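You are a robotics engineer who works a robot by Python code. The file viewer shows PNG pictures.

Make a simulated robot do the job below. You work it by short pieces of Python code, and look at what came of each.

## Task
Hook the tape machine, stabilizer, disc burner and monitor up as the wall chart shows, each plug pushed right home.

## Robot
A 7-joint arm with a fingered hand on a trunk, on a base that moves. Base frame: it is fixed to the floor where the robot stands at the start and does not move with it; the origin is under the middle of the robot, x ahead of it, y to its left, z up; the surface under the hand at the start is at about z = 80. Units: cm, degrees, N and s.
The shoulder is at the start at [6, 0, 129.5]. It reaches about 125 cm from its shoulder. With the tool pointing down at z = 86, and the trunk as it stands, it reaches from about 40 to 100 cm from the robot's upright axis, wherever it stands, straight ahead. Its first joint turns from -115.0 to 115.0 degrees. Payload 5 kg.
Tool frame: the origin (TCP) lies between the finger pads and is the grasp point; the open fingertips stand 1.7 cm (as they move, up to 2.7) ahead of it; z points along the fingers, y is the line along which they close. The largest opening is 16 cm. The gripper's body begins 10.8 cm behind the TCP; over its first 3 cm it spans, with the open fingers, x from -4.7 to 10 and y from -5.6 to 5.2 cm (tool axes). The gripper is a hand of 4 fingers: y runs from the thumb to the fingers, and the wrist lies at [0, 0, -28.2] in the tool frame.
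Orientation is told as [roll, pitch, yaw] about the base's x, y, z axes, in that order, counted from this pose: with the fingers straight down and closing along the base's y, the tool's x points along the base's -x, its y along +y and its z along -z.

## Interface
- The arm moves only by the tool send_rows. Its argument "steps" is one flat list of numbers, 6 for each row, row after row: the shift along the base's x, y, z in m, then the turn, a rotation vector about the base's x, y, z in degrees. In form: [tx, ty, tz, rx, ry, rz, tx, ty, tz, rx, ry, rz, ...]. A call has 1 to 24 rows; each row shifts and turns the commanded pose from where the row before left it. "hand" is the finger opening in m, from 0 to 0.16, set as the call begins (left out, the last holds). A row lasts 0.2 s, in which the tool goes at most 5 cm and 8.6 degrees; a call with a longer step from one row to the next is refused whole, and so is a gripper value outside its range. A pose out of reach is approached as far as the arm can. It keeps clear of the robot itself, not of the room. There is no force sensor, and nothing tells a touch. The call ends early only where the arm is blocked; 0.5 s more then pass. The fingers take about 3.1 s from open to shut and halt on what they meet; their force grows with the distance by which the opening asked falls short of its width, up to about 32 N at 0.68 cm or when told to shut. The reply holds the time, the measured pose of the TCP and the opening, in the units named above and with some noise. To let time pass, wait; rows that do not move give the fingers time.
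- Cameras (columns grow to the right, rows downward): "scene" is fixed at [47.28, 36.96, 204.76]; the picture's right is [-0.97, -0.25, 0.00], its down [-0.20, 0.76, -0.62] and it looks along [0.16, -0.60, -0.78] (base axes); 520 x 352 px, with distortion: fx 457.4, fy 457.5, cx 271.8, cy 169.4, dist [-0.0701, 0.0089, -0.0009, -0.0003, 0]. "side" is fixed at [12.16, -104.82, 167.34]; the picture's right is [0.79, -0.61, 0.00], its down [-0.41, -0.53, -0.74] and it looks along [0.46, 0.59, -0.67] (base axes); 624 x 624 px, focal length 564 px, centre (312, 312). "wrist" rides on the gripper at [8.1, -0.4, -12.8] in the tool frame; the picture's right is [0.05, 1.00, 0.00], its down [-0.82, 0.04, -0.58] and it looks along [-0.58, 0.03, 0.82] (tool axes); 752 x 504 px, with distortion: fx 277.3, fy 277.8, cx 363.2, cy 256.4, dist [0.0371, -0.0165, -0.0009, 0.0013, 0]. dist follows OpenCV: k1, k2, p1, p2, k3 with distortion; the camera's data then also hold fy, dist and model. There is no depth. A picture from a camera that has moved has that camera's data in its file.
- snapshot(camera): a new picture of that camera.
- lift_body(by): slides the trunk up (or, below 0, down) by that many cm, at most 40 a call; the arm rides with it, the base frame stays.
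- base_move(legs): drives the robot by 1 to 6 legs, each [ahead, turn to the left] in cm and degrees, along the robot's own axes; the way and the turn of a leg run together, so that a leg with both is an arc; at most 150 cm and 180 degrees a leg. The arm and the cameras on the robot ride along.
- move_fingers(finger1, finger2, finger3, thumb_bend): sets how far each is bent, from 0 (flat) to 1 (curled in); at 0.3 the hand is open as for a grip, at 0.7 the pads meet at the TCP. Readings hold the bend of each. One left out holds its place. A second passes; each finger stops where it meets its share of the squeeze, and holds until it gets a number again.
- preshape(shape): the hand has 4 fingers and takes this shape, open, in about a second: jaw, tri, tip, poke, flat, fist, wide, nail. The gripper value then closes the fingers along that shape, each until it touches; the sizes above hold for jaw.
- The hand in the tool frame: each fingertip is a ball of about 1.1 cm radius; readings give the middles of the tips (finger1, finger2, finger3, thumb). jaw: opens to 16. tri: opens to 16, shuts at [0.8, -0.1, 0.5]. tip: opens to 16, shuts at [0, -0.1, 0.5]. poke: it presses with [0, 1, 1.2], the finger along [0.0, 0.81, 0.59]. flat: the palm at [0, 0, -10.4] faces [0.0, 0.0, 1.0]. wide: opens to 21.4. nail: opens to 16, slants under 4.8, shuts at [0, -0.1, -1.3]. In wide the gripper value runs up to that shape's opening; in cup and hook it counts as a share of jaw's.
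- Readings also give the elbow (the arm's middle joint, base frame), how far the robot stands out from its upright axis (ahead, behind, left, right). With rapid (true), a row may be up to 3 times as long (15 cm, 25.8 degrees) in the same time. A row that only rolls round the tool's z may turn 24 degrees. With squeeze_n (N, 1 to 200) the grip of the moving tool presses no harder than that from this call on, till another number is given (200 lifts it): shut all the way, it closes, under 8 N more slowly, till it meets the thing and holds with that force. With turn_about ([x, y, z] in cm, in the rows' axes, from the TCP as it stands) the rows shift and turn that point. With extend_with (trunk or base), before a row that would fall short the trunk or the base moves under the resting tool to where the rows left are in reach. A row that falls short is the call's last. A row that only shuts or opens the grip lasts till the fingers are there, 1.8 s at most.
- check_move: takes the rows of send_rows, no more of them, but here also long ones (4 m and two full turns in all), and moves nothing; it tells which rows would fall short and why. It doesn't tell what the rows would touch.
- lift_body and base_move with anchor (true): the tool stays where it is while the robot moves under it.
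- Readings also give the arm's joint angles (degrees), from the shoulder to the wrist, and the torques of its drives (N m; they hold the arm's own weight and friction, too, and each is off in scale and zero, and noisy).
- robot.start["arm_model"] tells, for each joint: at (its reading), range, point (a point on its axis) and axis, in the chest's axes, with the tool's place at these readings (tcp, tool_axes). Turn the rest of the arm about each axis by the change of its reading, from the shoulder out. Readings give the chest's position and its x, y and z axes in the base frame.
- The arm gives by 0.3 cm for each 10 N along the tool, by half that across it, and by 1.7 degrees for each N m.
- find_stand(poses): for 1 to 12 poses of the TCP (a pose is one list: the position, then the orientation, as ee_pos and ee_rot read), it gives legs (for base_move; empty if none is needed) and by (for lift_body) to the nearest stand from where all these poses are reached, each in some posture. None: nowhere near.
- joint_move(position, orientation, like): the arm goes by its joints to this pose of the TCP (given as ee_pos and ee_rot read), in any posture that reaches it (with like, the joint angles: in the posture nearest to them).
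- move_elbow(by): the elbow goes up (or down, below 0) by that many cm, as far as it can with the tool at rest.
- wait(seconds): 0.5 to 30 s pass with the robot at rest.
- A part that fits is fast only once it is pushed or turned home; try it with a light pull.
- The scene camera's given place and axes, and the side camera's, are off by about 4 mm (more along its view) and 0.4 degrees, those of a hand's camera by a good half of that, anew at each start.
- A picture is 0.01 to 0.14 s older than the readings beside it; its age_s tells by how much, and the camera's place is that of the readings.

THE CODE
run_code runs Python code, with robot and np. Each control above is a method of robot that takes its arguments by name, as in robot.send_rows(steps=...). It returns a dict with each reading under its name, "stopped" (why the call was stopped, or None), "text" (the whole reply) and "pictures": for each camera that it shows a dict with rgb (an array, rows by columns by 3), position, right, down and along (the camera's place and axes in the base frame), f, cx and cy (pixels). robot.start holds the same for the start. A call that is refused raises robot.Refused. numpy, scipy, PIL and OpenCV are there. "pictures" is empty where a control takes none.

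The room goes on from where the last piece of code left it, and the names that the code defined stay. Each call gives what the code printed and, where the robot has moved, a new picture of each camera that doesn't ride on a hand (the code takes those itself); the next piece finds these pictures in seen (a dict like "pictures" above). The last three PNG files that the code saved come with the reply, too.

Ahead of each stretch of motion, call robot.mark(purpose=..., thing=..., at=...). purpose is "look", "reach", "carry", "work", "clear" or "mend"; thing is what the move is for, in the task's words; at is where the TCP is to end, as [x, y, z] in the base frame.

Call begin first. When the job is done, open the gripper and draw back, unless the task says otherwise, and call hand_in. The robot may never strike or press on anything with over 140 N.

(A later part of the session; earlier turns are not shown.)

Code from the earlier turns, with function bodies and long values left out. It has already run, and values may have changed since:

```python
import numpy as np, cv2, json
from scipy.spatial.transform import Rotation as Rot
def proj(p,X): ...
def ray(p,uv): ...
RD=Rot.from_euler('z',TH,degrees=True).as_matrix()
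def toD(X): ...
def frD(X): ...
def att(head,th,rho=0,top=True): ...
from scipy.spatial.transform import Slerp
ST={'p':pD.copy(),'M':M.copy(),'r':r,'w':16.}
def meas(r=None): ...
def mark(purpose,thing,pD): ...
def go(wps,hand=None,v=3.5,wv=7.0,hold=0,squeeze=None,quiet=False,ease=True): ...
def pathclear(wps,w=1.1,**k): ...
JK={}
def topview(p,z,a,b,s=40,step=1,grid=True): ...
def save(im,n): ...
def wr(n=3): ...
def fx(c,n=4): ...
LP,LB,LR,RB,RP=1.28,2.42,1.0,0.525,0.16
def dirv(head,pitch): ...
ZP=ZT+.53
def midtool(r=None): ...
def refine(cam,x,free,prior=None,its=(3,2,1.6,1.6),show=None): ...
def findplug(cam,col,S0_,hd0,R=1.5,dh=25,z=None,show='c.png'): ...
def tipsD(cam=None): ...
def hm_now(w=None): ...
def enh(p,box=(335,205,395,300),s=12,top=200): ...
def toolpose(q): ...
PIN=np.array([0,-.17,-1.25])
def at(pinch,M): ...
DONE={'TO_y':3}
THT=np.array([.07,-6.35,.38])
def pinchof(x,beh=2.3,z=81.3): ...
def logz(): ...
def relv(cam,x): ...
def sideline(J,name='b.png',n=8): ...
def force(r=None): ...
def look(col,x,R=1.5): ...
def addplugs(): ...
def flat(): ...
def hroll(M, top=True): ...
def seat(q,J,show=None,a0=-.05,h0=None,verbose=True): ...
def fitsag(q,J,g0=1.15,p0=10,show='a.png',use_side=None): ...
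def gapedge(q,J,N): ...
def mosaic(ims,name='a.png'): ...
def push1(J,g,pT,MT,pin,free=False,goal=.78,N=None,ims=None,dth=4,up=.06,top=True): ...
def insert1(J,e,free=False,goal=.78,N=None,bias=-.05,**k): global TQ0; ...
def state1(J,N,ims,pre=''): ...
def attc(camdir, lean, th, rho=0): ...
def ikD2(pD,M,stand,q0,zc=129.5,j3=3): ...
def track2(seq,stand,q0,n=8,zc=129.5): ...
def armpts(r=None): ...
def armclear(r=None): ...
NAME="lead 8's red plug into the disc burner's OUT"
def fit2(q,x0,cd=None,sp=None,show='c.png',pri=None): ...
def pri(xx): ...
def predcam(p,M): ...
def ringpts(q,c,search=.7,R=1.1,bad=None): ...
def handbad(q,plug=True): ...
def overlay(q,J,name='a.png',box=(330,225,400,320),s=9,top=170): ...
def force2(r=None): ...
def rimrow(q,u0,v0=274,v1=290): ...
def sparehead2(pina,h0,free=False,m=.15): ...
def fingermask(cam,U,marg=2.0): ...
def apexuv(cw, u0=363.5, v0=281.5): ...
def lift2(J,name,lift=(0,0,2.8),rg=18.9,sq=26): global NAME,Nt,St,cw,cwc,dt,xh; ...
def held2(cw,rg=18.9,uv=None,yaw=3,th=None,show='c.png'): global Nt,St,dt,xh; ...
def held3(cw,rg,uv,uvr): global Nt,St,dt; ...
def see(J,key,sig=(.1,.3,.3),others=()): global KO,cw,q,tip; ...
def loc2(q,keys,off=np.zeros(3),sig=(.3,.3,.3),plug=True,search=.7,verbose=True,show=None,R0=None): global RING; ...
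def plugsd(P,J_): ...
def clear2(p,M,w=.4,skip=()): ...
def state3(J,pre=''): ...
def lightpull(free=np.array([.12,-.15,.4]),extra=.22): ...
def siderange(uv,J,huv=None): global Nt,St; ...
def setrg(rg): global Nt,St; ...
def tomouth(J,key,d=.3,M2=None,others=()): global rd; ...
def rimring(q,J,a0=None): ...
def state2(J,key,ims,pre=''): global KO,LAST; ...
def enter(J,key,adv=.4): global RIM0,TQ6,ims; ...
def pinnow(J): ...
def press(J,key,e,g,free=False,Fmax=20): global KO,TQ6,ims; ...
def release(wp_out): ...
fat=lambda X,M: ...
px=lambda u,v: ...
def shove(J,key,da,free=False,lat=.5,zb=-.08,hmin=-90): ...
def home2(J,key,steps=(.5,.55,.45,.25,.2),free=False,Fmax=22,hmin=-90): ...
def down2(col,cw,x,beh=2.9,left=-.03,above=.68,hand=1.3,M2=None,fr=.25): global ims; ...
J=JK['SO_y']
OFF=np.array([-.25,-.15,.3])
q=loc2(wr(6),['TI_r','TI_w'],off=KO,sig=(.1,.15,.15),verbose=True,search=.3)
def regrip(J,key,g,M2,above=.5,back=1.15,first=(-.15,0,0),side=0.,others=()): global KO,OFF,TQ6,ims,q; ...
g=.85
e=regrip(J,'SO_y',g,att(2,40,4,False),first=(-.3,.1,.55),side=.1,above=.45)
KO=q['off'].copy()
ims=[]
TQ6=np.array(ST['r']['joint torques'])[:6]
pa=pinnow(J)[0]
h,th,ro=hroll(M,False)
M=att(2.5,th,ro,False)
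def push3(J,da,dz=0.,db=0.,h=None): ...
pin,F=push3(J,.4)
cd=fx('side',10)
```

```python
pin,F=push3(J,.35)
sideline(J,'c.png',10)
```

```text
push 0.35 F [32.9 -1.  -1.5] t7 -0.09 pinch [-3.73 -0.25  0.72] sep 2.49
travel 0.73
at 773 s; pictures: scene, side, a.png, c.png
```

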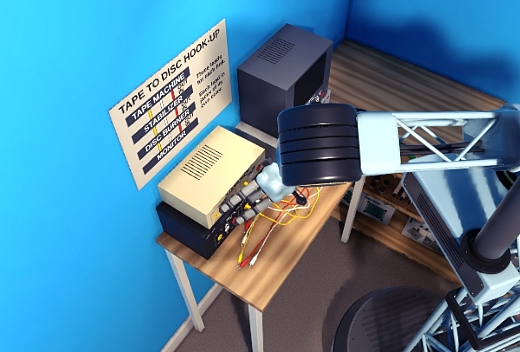

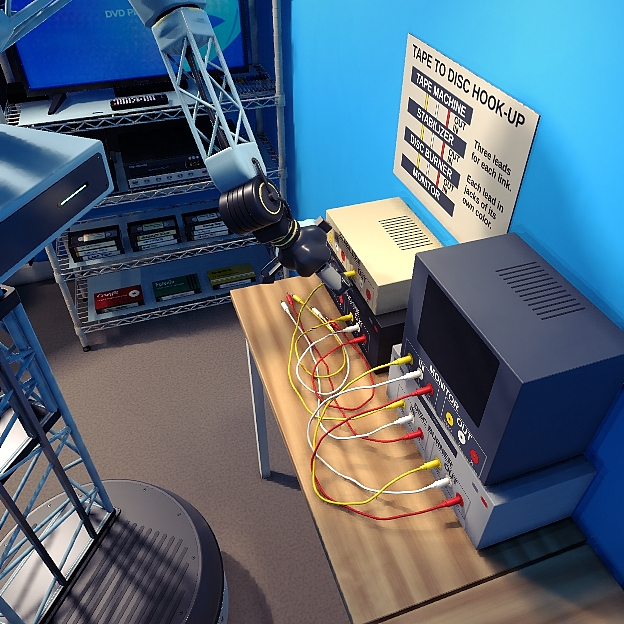

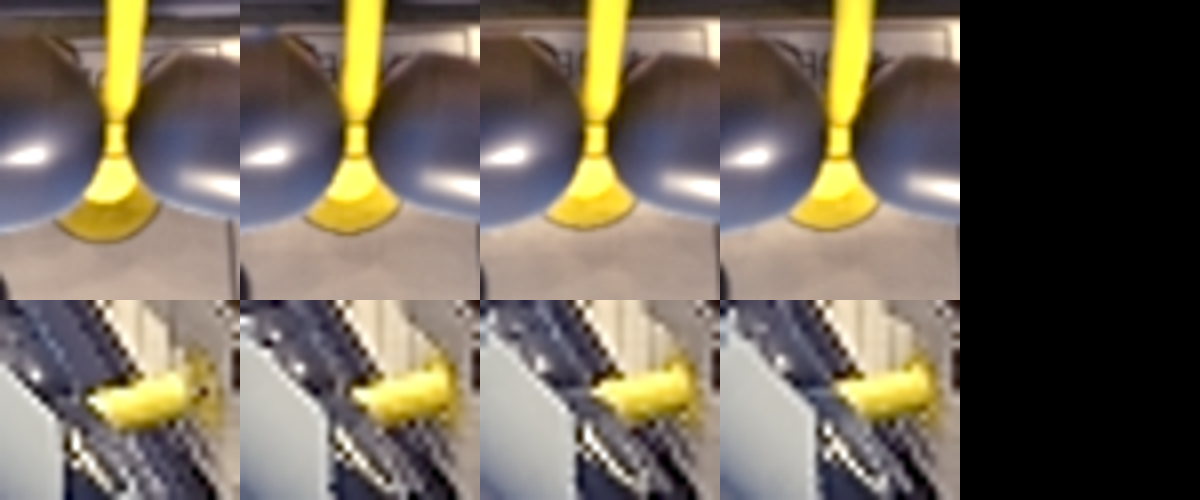

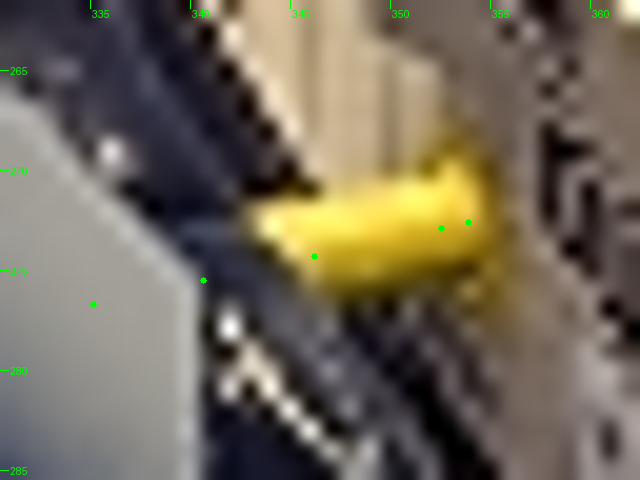

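```python
lightpull(np.array([.12,-.12,.5]),.22)
pin,F=state3(J,'pull');sideline(J,'c.png',10)
```

```text
pull F [ 0.3 -0.2 -3. ] t7 -0.12 pinch [-3.72 -0.28  0.61] sep 2.49
at 775 s; pictures: scene, side, a.png, c.png
```

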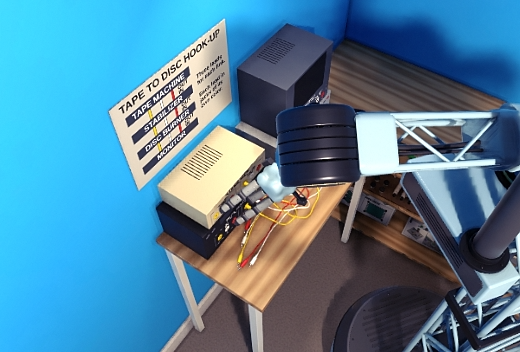

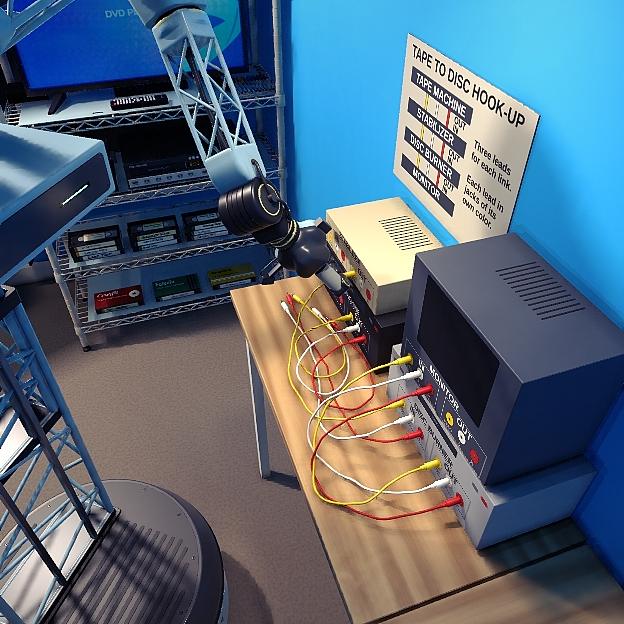

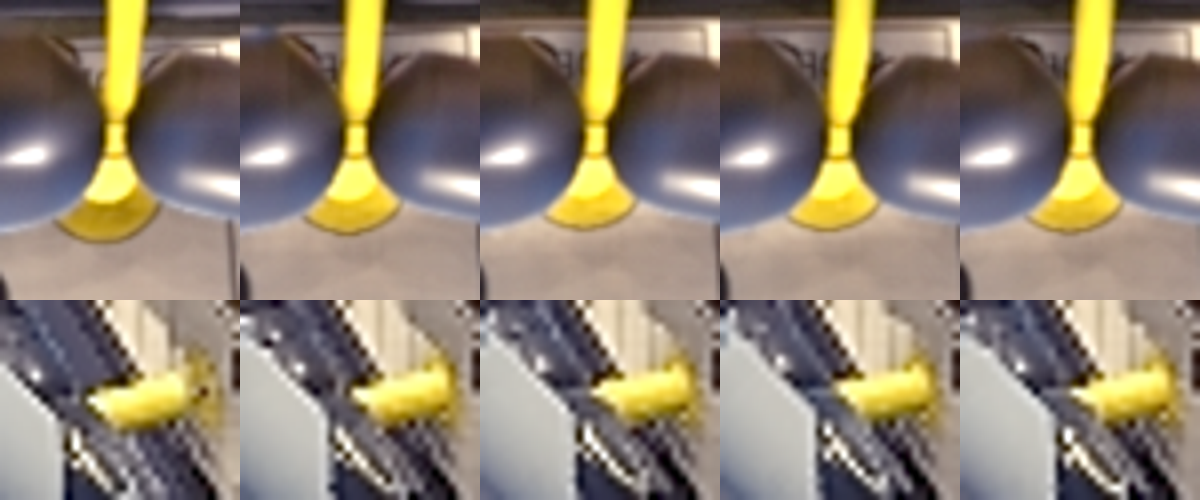

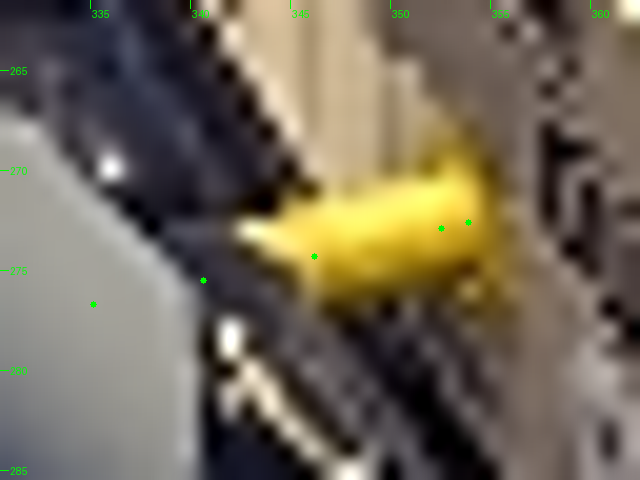

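```python
go([(ST['p']+[-.25,0,0],ST['M'])],v=.3,quiet=True)
pin,F=state3(J,'pull');sideline(J,'c.png',10)
```

```text
pull F [-5.6  1.2 -0.7] t7 0.05 pinch [-3.9  -0.3   0.55] sep 2.40
at 776 s; pictures: scene, side, a.png, c.png
```

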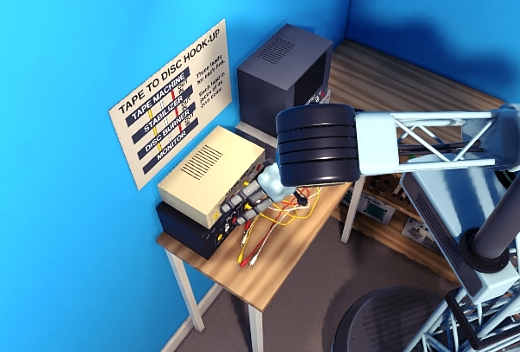

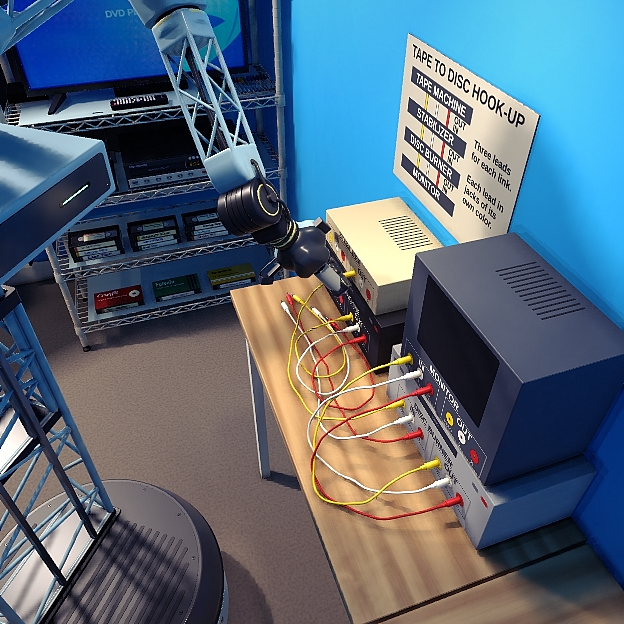

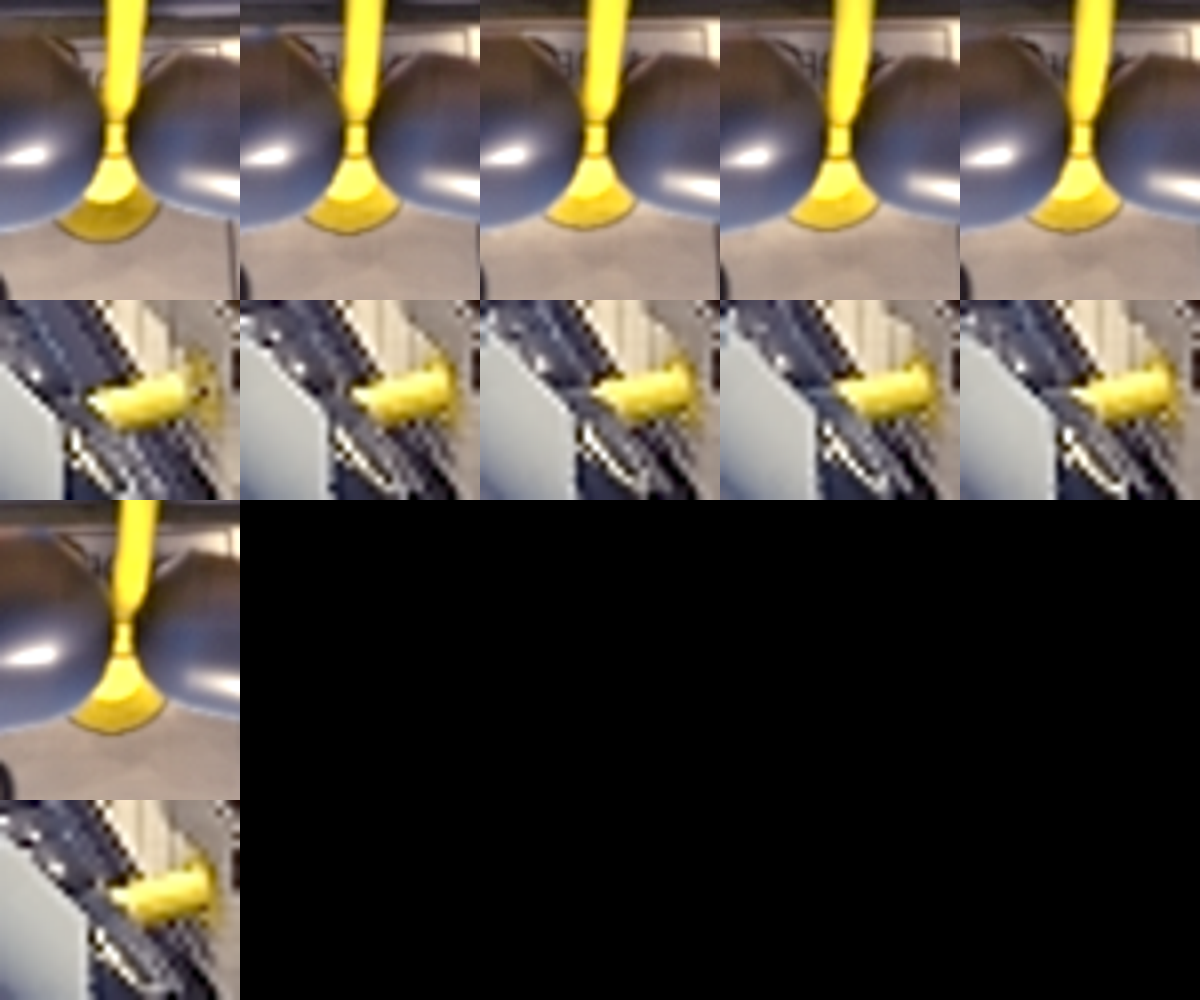

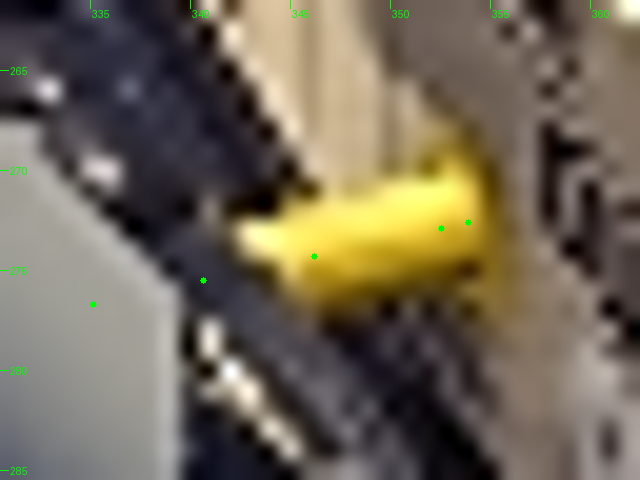

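```python
DONE['SO_y']=6;addplugs()
cs=fx('scene',8);cd=fx('side',8)
save(topview(cs,ZP,(-23,1),(12,40),s=32,step=2),'a.png');save(topview(cd,ZP,(-23,1),(12,40),s=32,step=2),'b.png')
u=proj(cd,frD(np.array([-10,15,85.])))[0].astype(int);save(enh(cd,(270,255,400,425),6,240),'c.png')
```

```text
at 776 s; pictures: a.png, b.png, c.png
```

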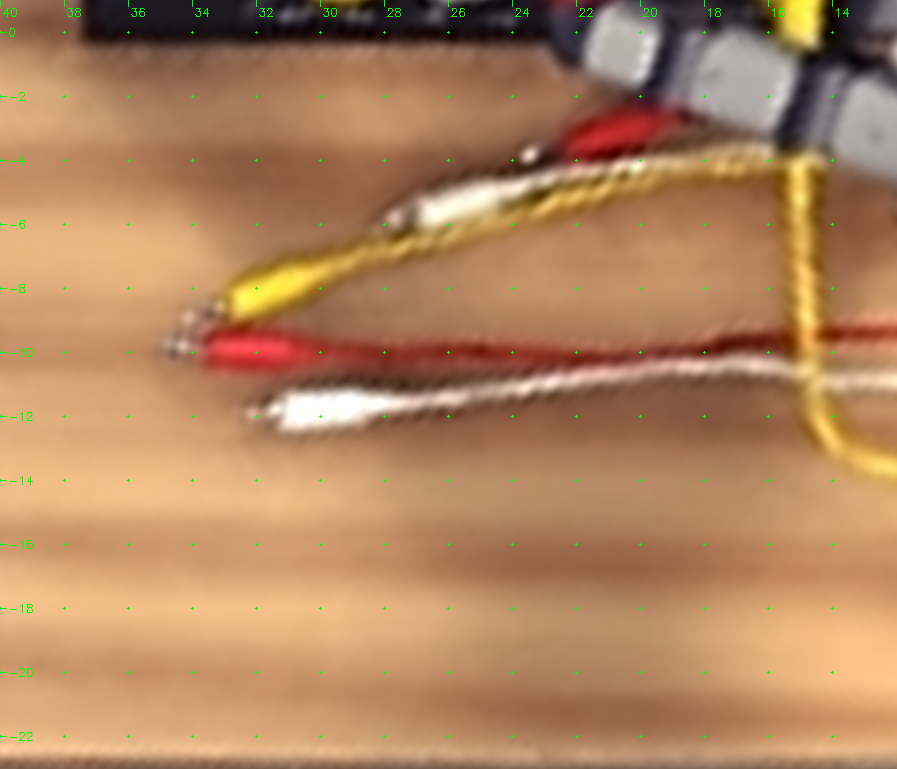

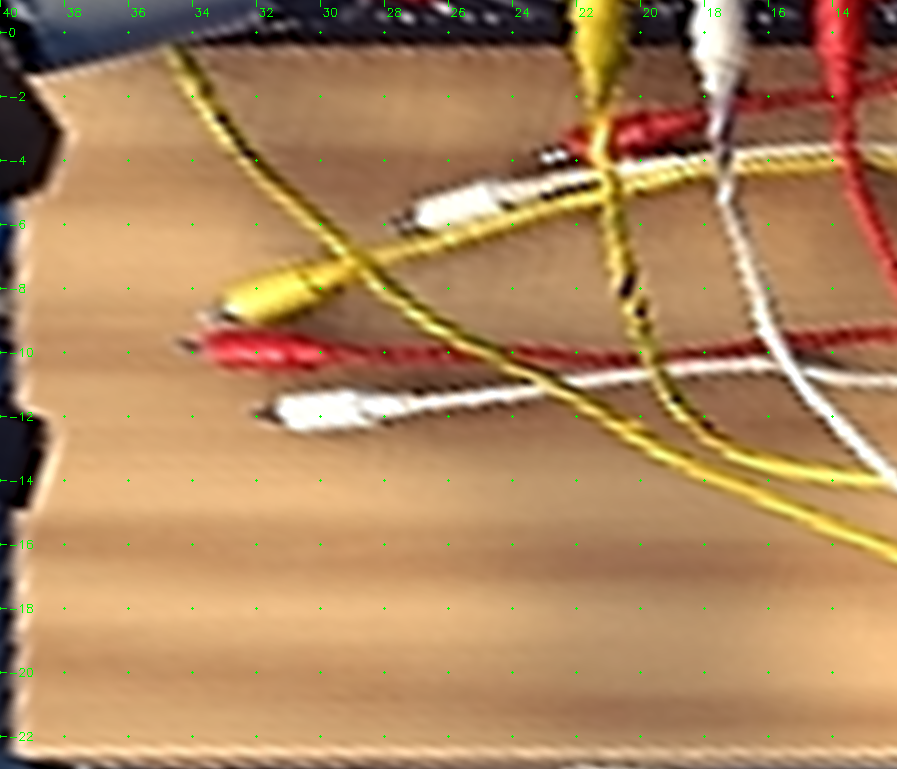

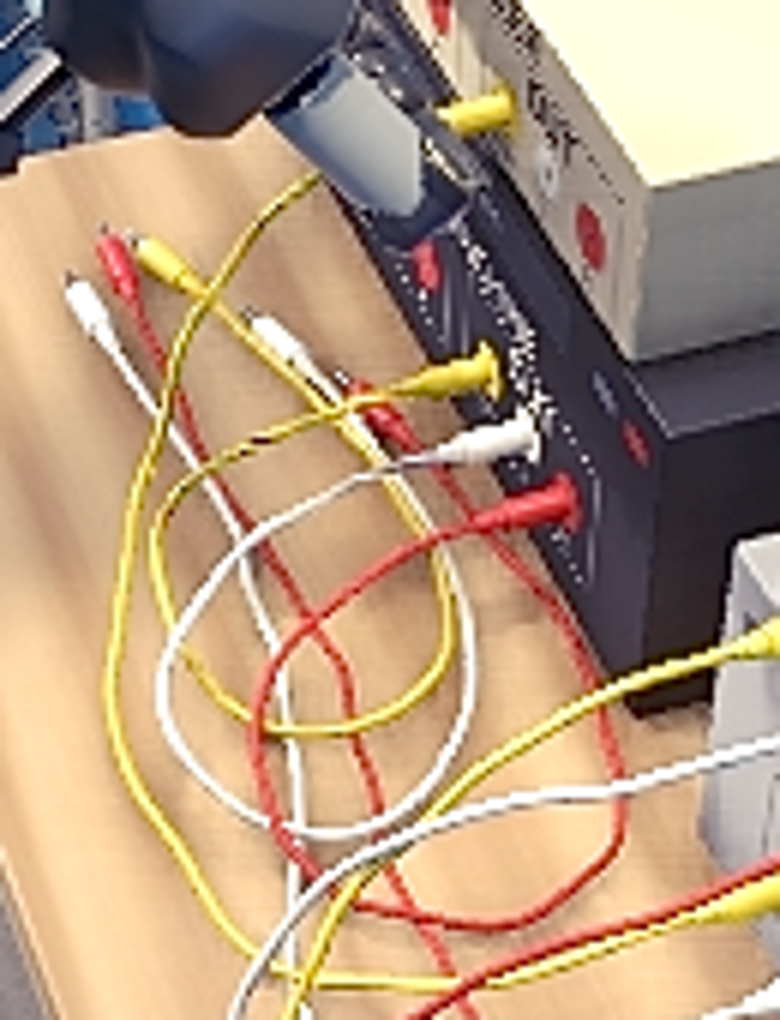

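```python
print(THT)
OFF=np.array([.1,-.12,.45])
p0=ST['p'].copy();M0=ST['M']
w1=[(p0+[-1.2,0,2.6],M0),at(np.array([-10,23,103.]),att(30,28,0,False)),at(np.array([-13,32,100.]),att(70,22,0,False))]
print(pathclear(w1,v=1.8,wv=5))
```

```text
[ 0.07 -6.35  0.38]
(18, [('thumb/SO_y', 0.3), ('f2/SO_y', 0.7), ('f3/stab', 1.7), ('thumb/stab', 3.0), ('f2/stab', 3.1), ('thumb/tape', 4.7)])
at 776 s; pictures: none, as the robot has not moved
```

```python
release(w1);armclear();print(ST['r']['joint angles'])
cs=fx('scene',8);cd=fx('side',8);cw=wr(3)
seat(cd,J,'c.png')
save(enh(cd,(265,235,400,425),5,240),'a.png');save(enh(cw,(100,0,652,400),2,220),'b.png')
```

```text
elbow [-36.84  40.17 162.65] wrist [-16.64  22.51 124.8 ] j6 pt [-16.67  22.51 125.  ] j5 pt [-28.03  36.36 150.71] {'mon': 26.7, 'stab': 17.4, 'wall': 35.3}
[-94.8, 63.9, -39.5, 120.9, -66.9, -49.4, -49.5]
gap 1.30 side 0.03 head 11.5 front 0.2/13 rear 0.0/31
at 780 s; pictures: scene, side, c.png, a.png, b.png
```

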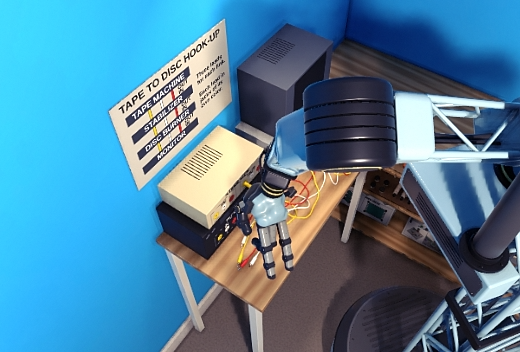

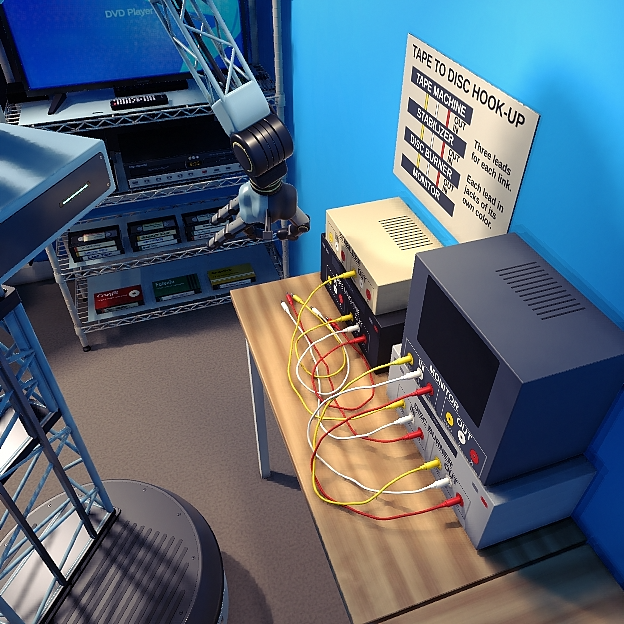

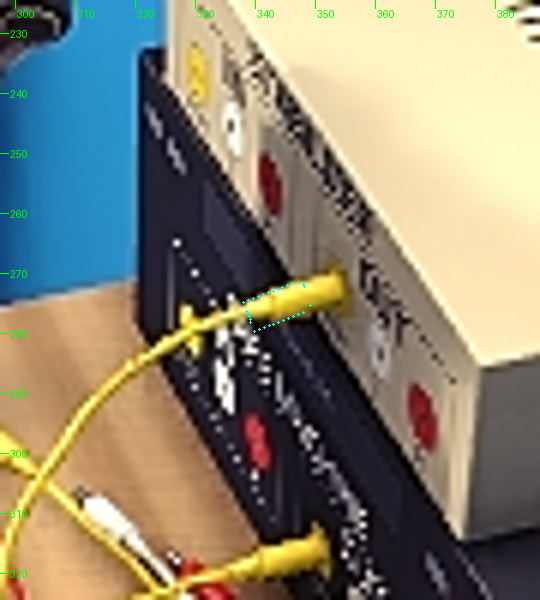

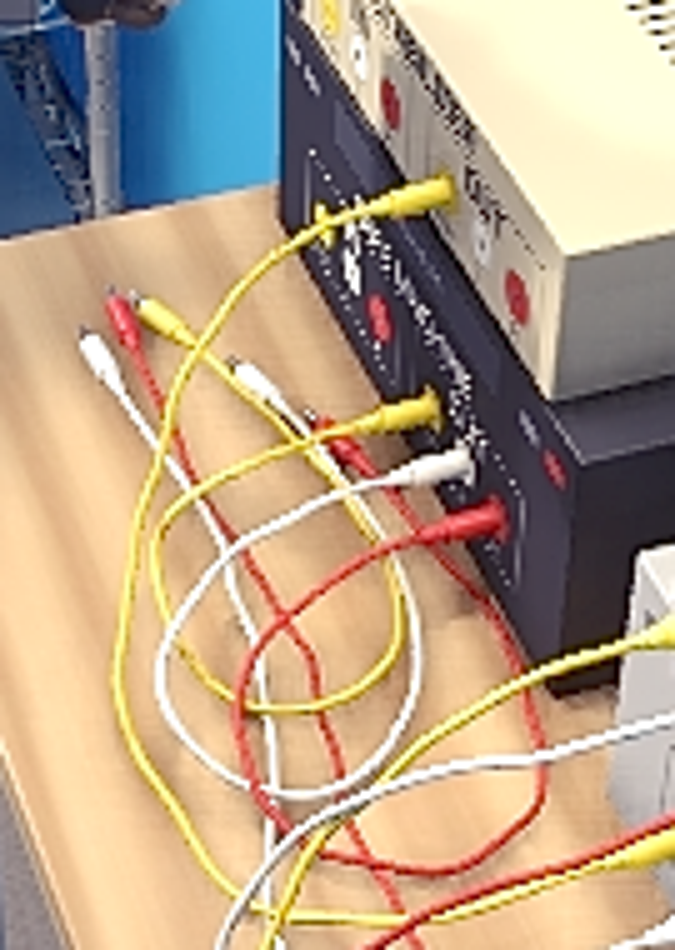

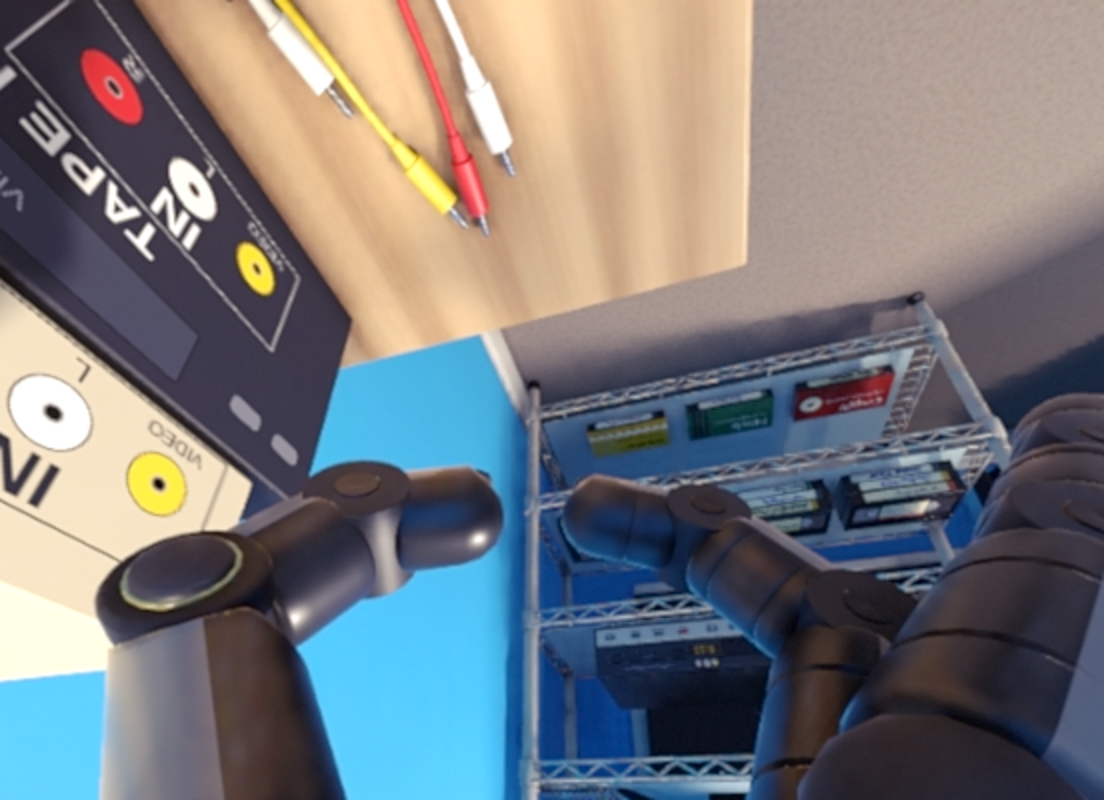

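```python
def seatview(keys,cam=None,name='c.png',s=14,gap=0.):
    cam=cam or fx('side',12);out=[]
    for k in keys:
        J_=JK[k];u=proj(cam,frD(J_+[-1.5,0,0]))[0].astype(int);box=(u[0]-15,u[1]-10,u[0]+15,u[1]+10);im=enh(cam,box,s,255).copy()
        for sft in (gap,gap+LB):
            for t in np.linspace(0,2*np.pi,24):
                v=proj(cam,frD(J_+[-sft,RB*np.cos(t),RB*np.sin(t)]))[0];cv2.circle(im,tuple(np.round((v-box[:2]+.5)*s).astype(int)),1,(0,0,255),-1)
        cv2.putText(im,k,(5,20),0,.7,(0,255,0),2);out.append(im)
    out+= [out[0]*0]*((-len(out))%3)
    save(np.vstack([np.hstack(out[i:i+3]) for i in range(0,len(out),3)]),name)
seatview(['SO_y','TO_y','BI_y','MI_y','BO_y','TO_r'])
C=toD(cd['position'])
for uv in [(322,285),(308,300),(298,318),(292,342),(289,370)]:
    r=RD.T@ray(cd,uv);print(uv,[np.round(C+r*(b-C[1])/r[1],1) for b in (17,15,12,8)])
save(enh(cs,(200,150,330,290),7,240),'a.png')
x5=findplug(cw,'w',(-11.85,31.3),93,show='b.png');x4=findplug(cw,'r',(-9.9,33.6),88,show=None);x3=findplug(cw,'y',(-8.6,33.0),108,show=None)
print(hm_now(1.5).keys(), {k:(v[0],v[-1]) for k,v in hm_now(1.5).items()})
```

```text
(322, 285) [array([-7.2, 17. , 95.4]), array([-8. , 15. , 97.1]), array([-9.1, 12. , 99.7]), array([-10.6,   8. , 103.2])]
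(308, 300) [array([-10.2,  17. ,  92.3]), array([-10.9,  15. ,  94.1]), array([-11.9,  12. ,  96.8]), array([-13.3,   8. , 100.4])]
(298, 318) [array([-12.5,  17. ,  87.9]), array([-13.1,  15. ,  89.9]), array([-14. ,  12. ,  92.7]), array([-15.3,   8. ,  96.5])]
(292, 342) [array([-13.9,  17. ,  81.4]), array([-14.5,  15. ,  83.4]), array([-15.4,  12. ,  86.5]), array([-16.6,   8. ,  90.7])]
(289, 370) [array([-14.8,  17. ,  72.8]), array([-15.4,  15. ,  75. ]), array([-16.3,  12. ,  78.5]), array([-17.4,   8. ,  83. ])]
plug w [-11.83  31.39  80.61  95.22   0.  ] score 0.93 {'body': -0.03, 'rear': -0.01, 'apex': -1.07, 'rel': 0.05, 'pin': -0.62, 'front': 0.15}
plug r [-9.86 33.72 80.61 88.2   0.  ] score 0.81 {'body': -0.13, 'rear': 0.09, 'apex': -0.93, 'rel': -0.57, 'pin': -0.42, 'front': 0.29}
plug y [ -8.48  33.07  80.61 109.67   0.  ] score 0.85 {'body': -0.41, 'rear': -0.07, 'apex': -0.66, 'rel': -0.23, 'pin': -0.53, 'front': 0.14}
dict_keys(['thumb', 'f2', 'f1', 'f3', 'palm', 'cam', 'neck', 'wrist', 'lug']) {'thumb': (array([ 0.  , -2.  , -1.35,  1.15]), array([ 0.45, -1.4 , -0.2 ,  0.2 ])), 'f2': (array([ 0.  ,  1.73, -1.25,  1.1 ]), array([ 0.45,  1.25, -0.2 ,  0.2 ])), 'f1': (array([ 2.98, 12.44, -1.52,  1.1 ]), array([  3. ,   4. , -11.5,   1.1])), 'f3': (array([-3.03, 12.45, -1.48,  1.1 ]), array([ -3. ,   4. , -11.5,   1.1])), 'palm': (array([ -2.9,  -3.6, -12.6,   1.8]), array([  2.9,   3.4, -15. ,   1.8])), 'cam': (array([  8.1,  -0.4, -12.6,   1.7]), array([  9.3,  -0.4, -14.5,   1.7])), 'neck': (array([  0.,   0., -17.,   4.]), array([  0.,   0., -28.,   4.])), 'wrist': (array([  0. ,   0. , -28.2,   5.8]), array([  0. ,   0. , -28.2,   5.8])), 'lug': (array([ -6.2,   0. , -18.5,   1.8]), array([ -6.2,   0. , -18.5,   1.8]))}
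at 780 s; pictures: c.png, a.png, b.png
```

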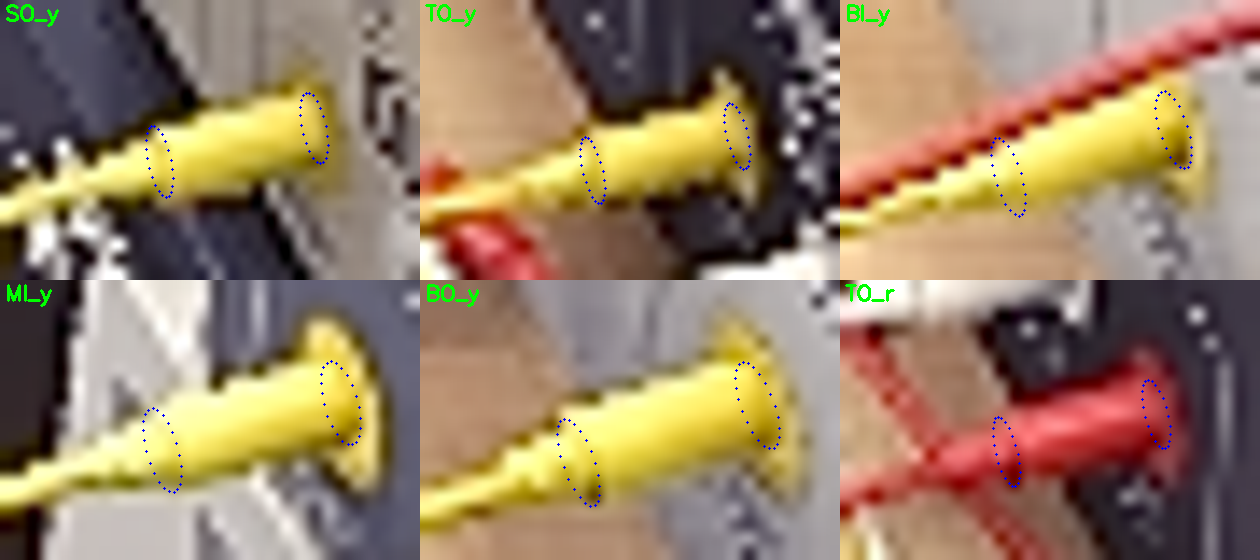

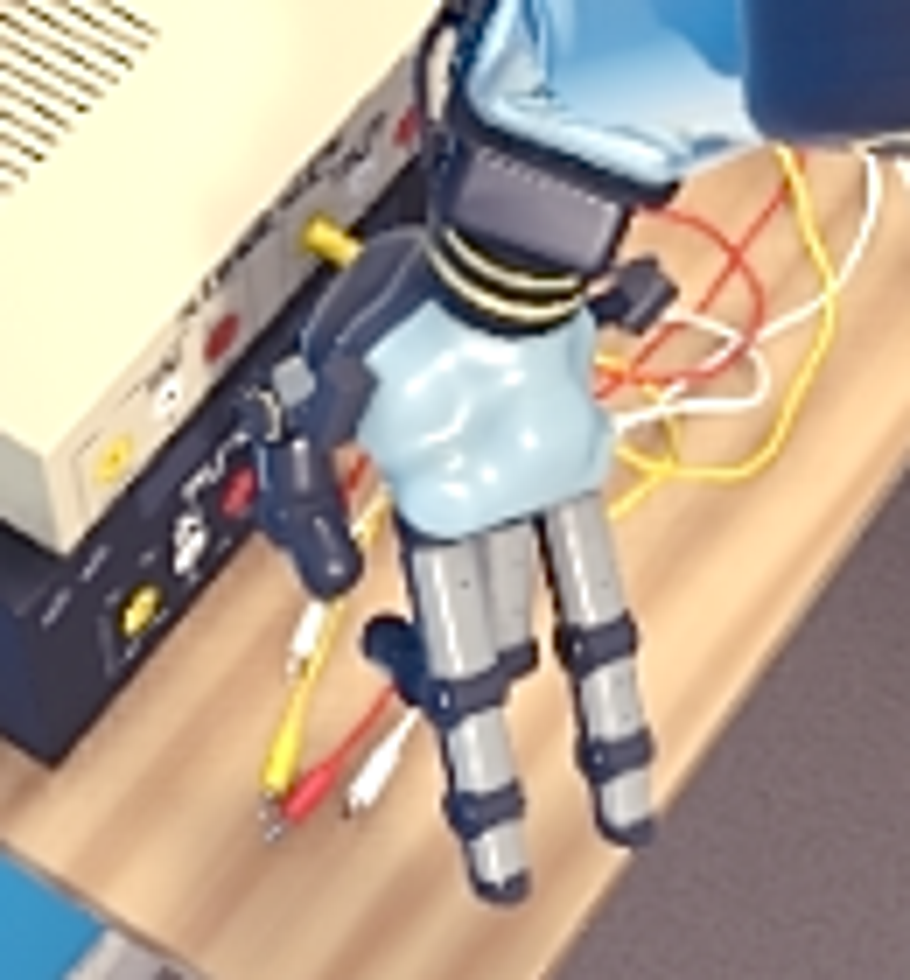

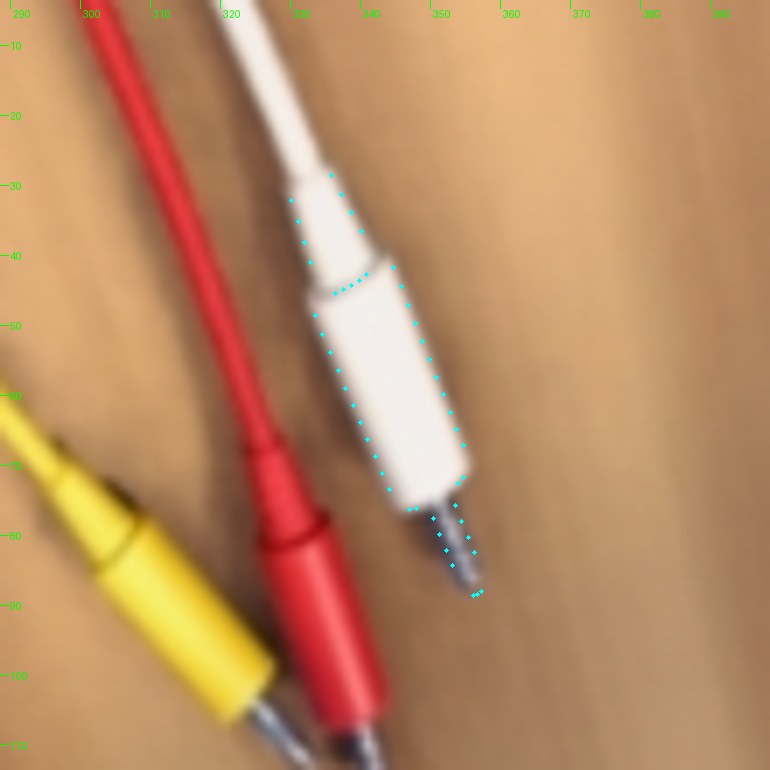

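```python
OFF=np.array([.2,-.12,.45])
P=pinchof(x5,2.85,81.45)+[-.25,0,1.3];M=att(95,22,0,False)
w=[at(np.array([-12.6,34.,89.]),att(90,22,0,False)),at(P+[-.2,2.0,1.0],M),at(P,M)]
print(pathclear(w,v=2.2,wv=5))
mark('reach',"lead 5's white plug",w[-1][0]);go(w,hand=1.4,v=2.2,wv=5,quiet=True);logz();armclear()
cw,x=look('w',x5);save(enh(cw,(230,120,500,330),3,200),'d.png')
```

```text
(11, [('thumb/table', 0.9), ('f2/table', 0.9), ('f1/table', 1.1), ('f3/table', 3.1), ('thumb/tape', 4.0), ('palm/SO_y', 4.2)])
err [ 0.19 -0.06  0.52] rot [-0.22  0.26 -0.38] tq [-44.82  -0.05   0.43  -0.78] z f/t 82.64 82.98 tips [ 0.03  1.84 -1.06] [-0.05 -1.97 -1.41] w 1.45
elbow [-29.55  38.91 145.21] wrist [-11.07  18.63 107.84] j6 pt [-11.04  18.54 107.95] j5 pt [-21.36  34.27 133.01] {'mon': 19.4, 'stab': 5.4, 'wall': 30.0}
plug w [-11.79  31.54  80.61  92.19   0.  ] score 0.80 {'body': 0.26, 'apex': -0.33, 'rel': -0.38, 'pin': 0.09, 'front': -0.04}
rel (behind,left,above) [2.82 0.3  2.31]
at 783 s; pictures: scene, side, c.png, d.png
```

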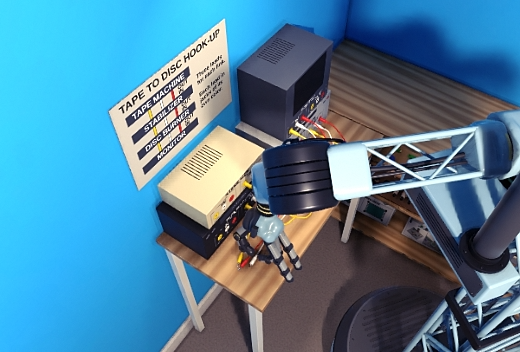

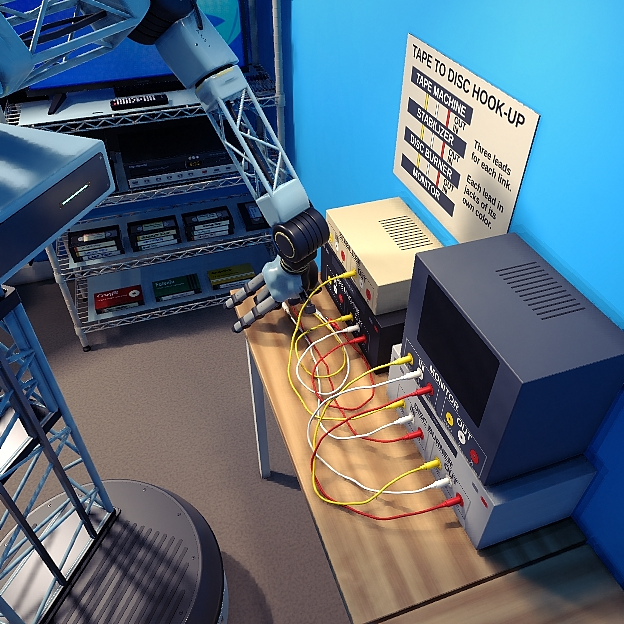

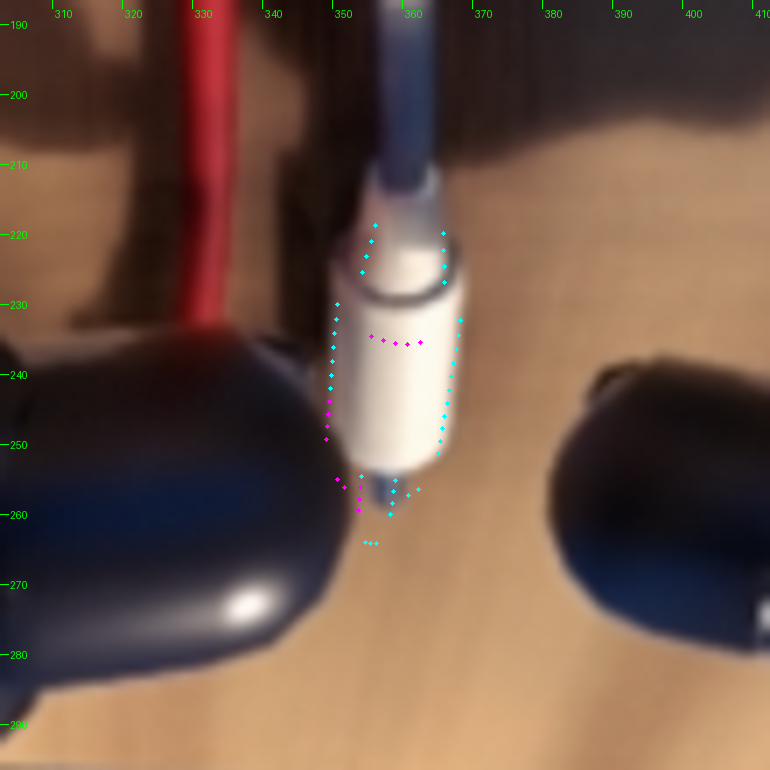

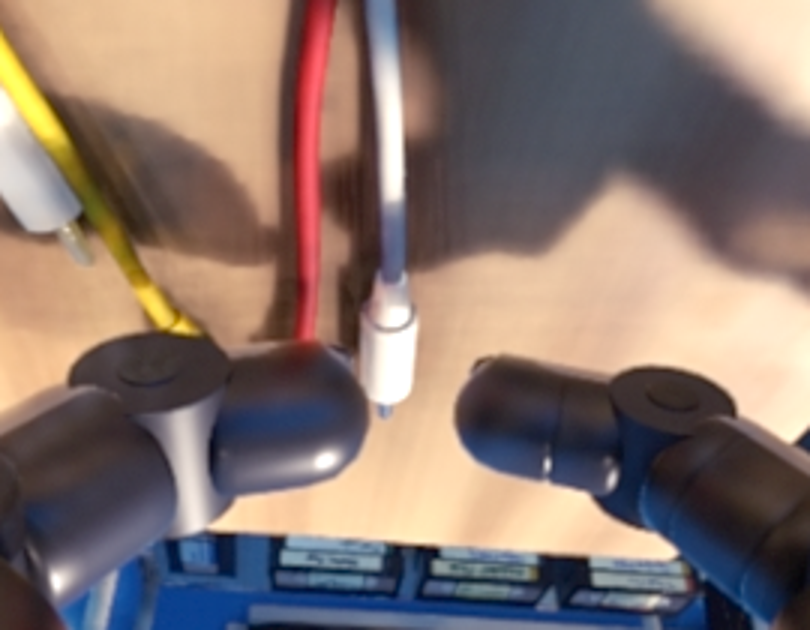

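```python
x0=x.copy();x0[:3]-=dirv(x[3],0)*.55
x,sd,inf=refine(cw,x0,[0,1,3],its=(2,1.6,1.4),show='c.png');print(x,inf,relv(cw,x));print(tipsD(cw))
for uv in [(333,180),(332,200),(331,230)]:
    r=RD.T@ray(cw,uv);C=toD(cw['position']);print('red cord',C+r*(80.33-C[2])/r[2])
```

```text
[-11.75  30.99  80.61  92.94   0.  ] {'body': 0.26, 'rear': -0.16, 'apex': -0.84, 'rel': 0.04, 'pin': 0.6, 'front': 0.87} (np.float64(2.258479988760639), np.float64(0.34476031894562953), np.float64(2.3126540541767184))
[[-24.22  24.86  82.12]
 [-13.88  28.59  82.75]
 [-24.67  30.43  84.32]
 [-10.08  28.84  83.09]]
red cord [-10.01  25.93  80.33]
red cord [-10.    27.3   80.33]
red cord [-10.02  29.84  80.33]
at 783 s; pictures: c.png
```

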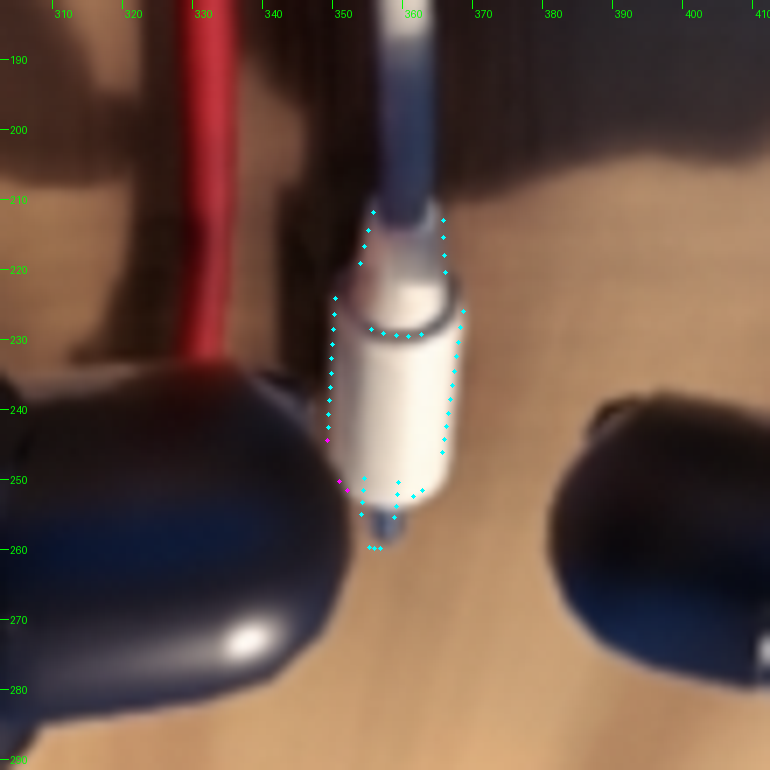

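```python
M=ST['M'];p0=ST['p'].copy()
mark('reach',"lead 5's white plug",p0+[-1.3,-.5,-1.3])
go([(p0+[0,-.45,-.7],M),(p0+[-.1,-.5,-1.33],M),(p0+[-1.0,-.55,-1.35],M),(p0+[-1.75,-.6,-1.35],M),(p0+[-1.35,-.6,-1.2],M)],v=.55,quiet=True);logz()
cw,x=look('w',x+[-1.4,0,0,3,0]);save(enh(cw,(230,120,500,330),3,200),'d.png')
```

```text
err [ 0.02 -0.12  0.55] rot [-0.21  0.17 -0.42] tq [-43.83   0.39   0.25  -0.7 ] z f/t 81.47 81.81 tips [ 0.03  1.84 -1.06] [-0.05 -1.97 -1.41] w 1.45
plug w [-13.7   31.37  80.61 101.46   0.  ] score 0.80 {'body': -0.15, 'rear': -0.01, 'apex': -0.42, 'rel': 0.77, 'pin': -0.23, 'front': -0.64}
rel (behind,left,above) [3.39 0.47 1.03]
at 785 s; pictures: scene, side, c.png, d.png
```

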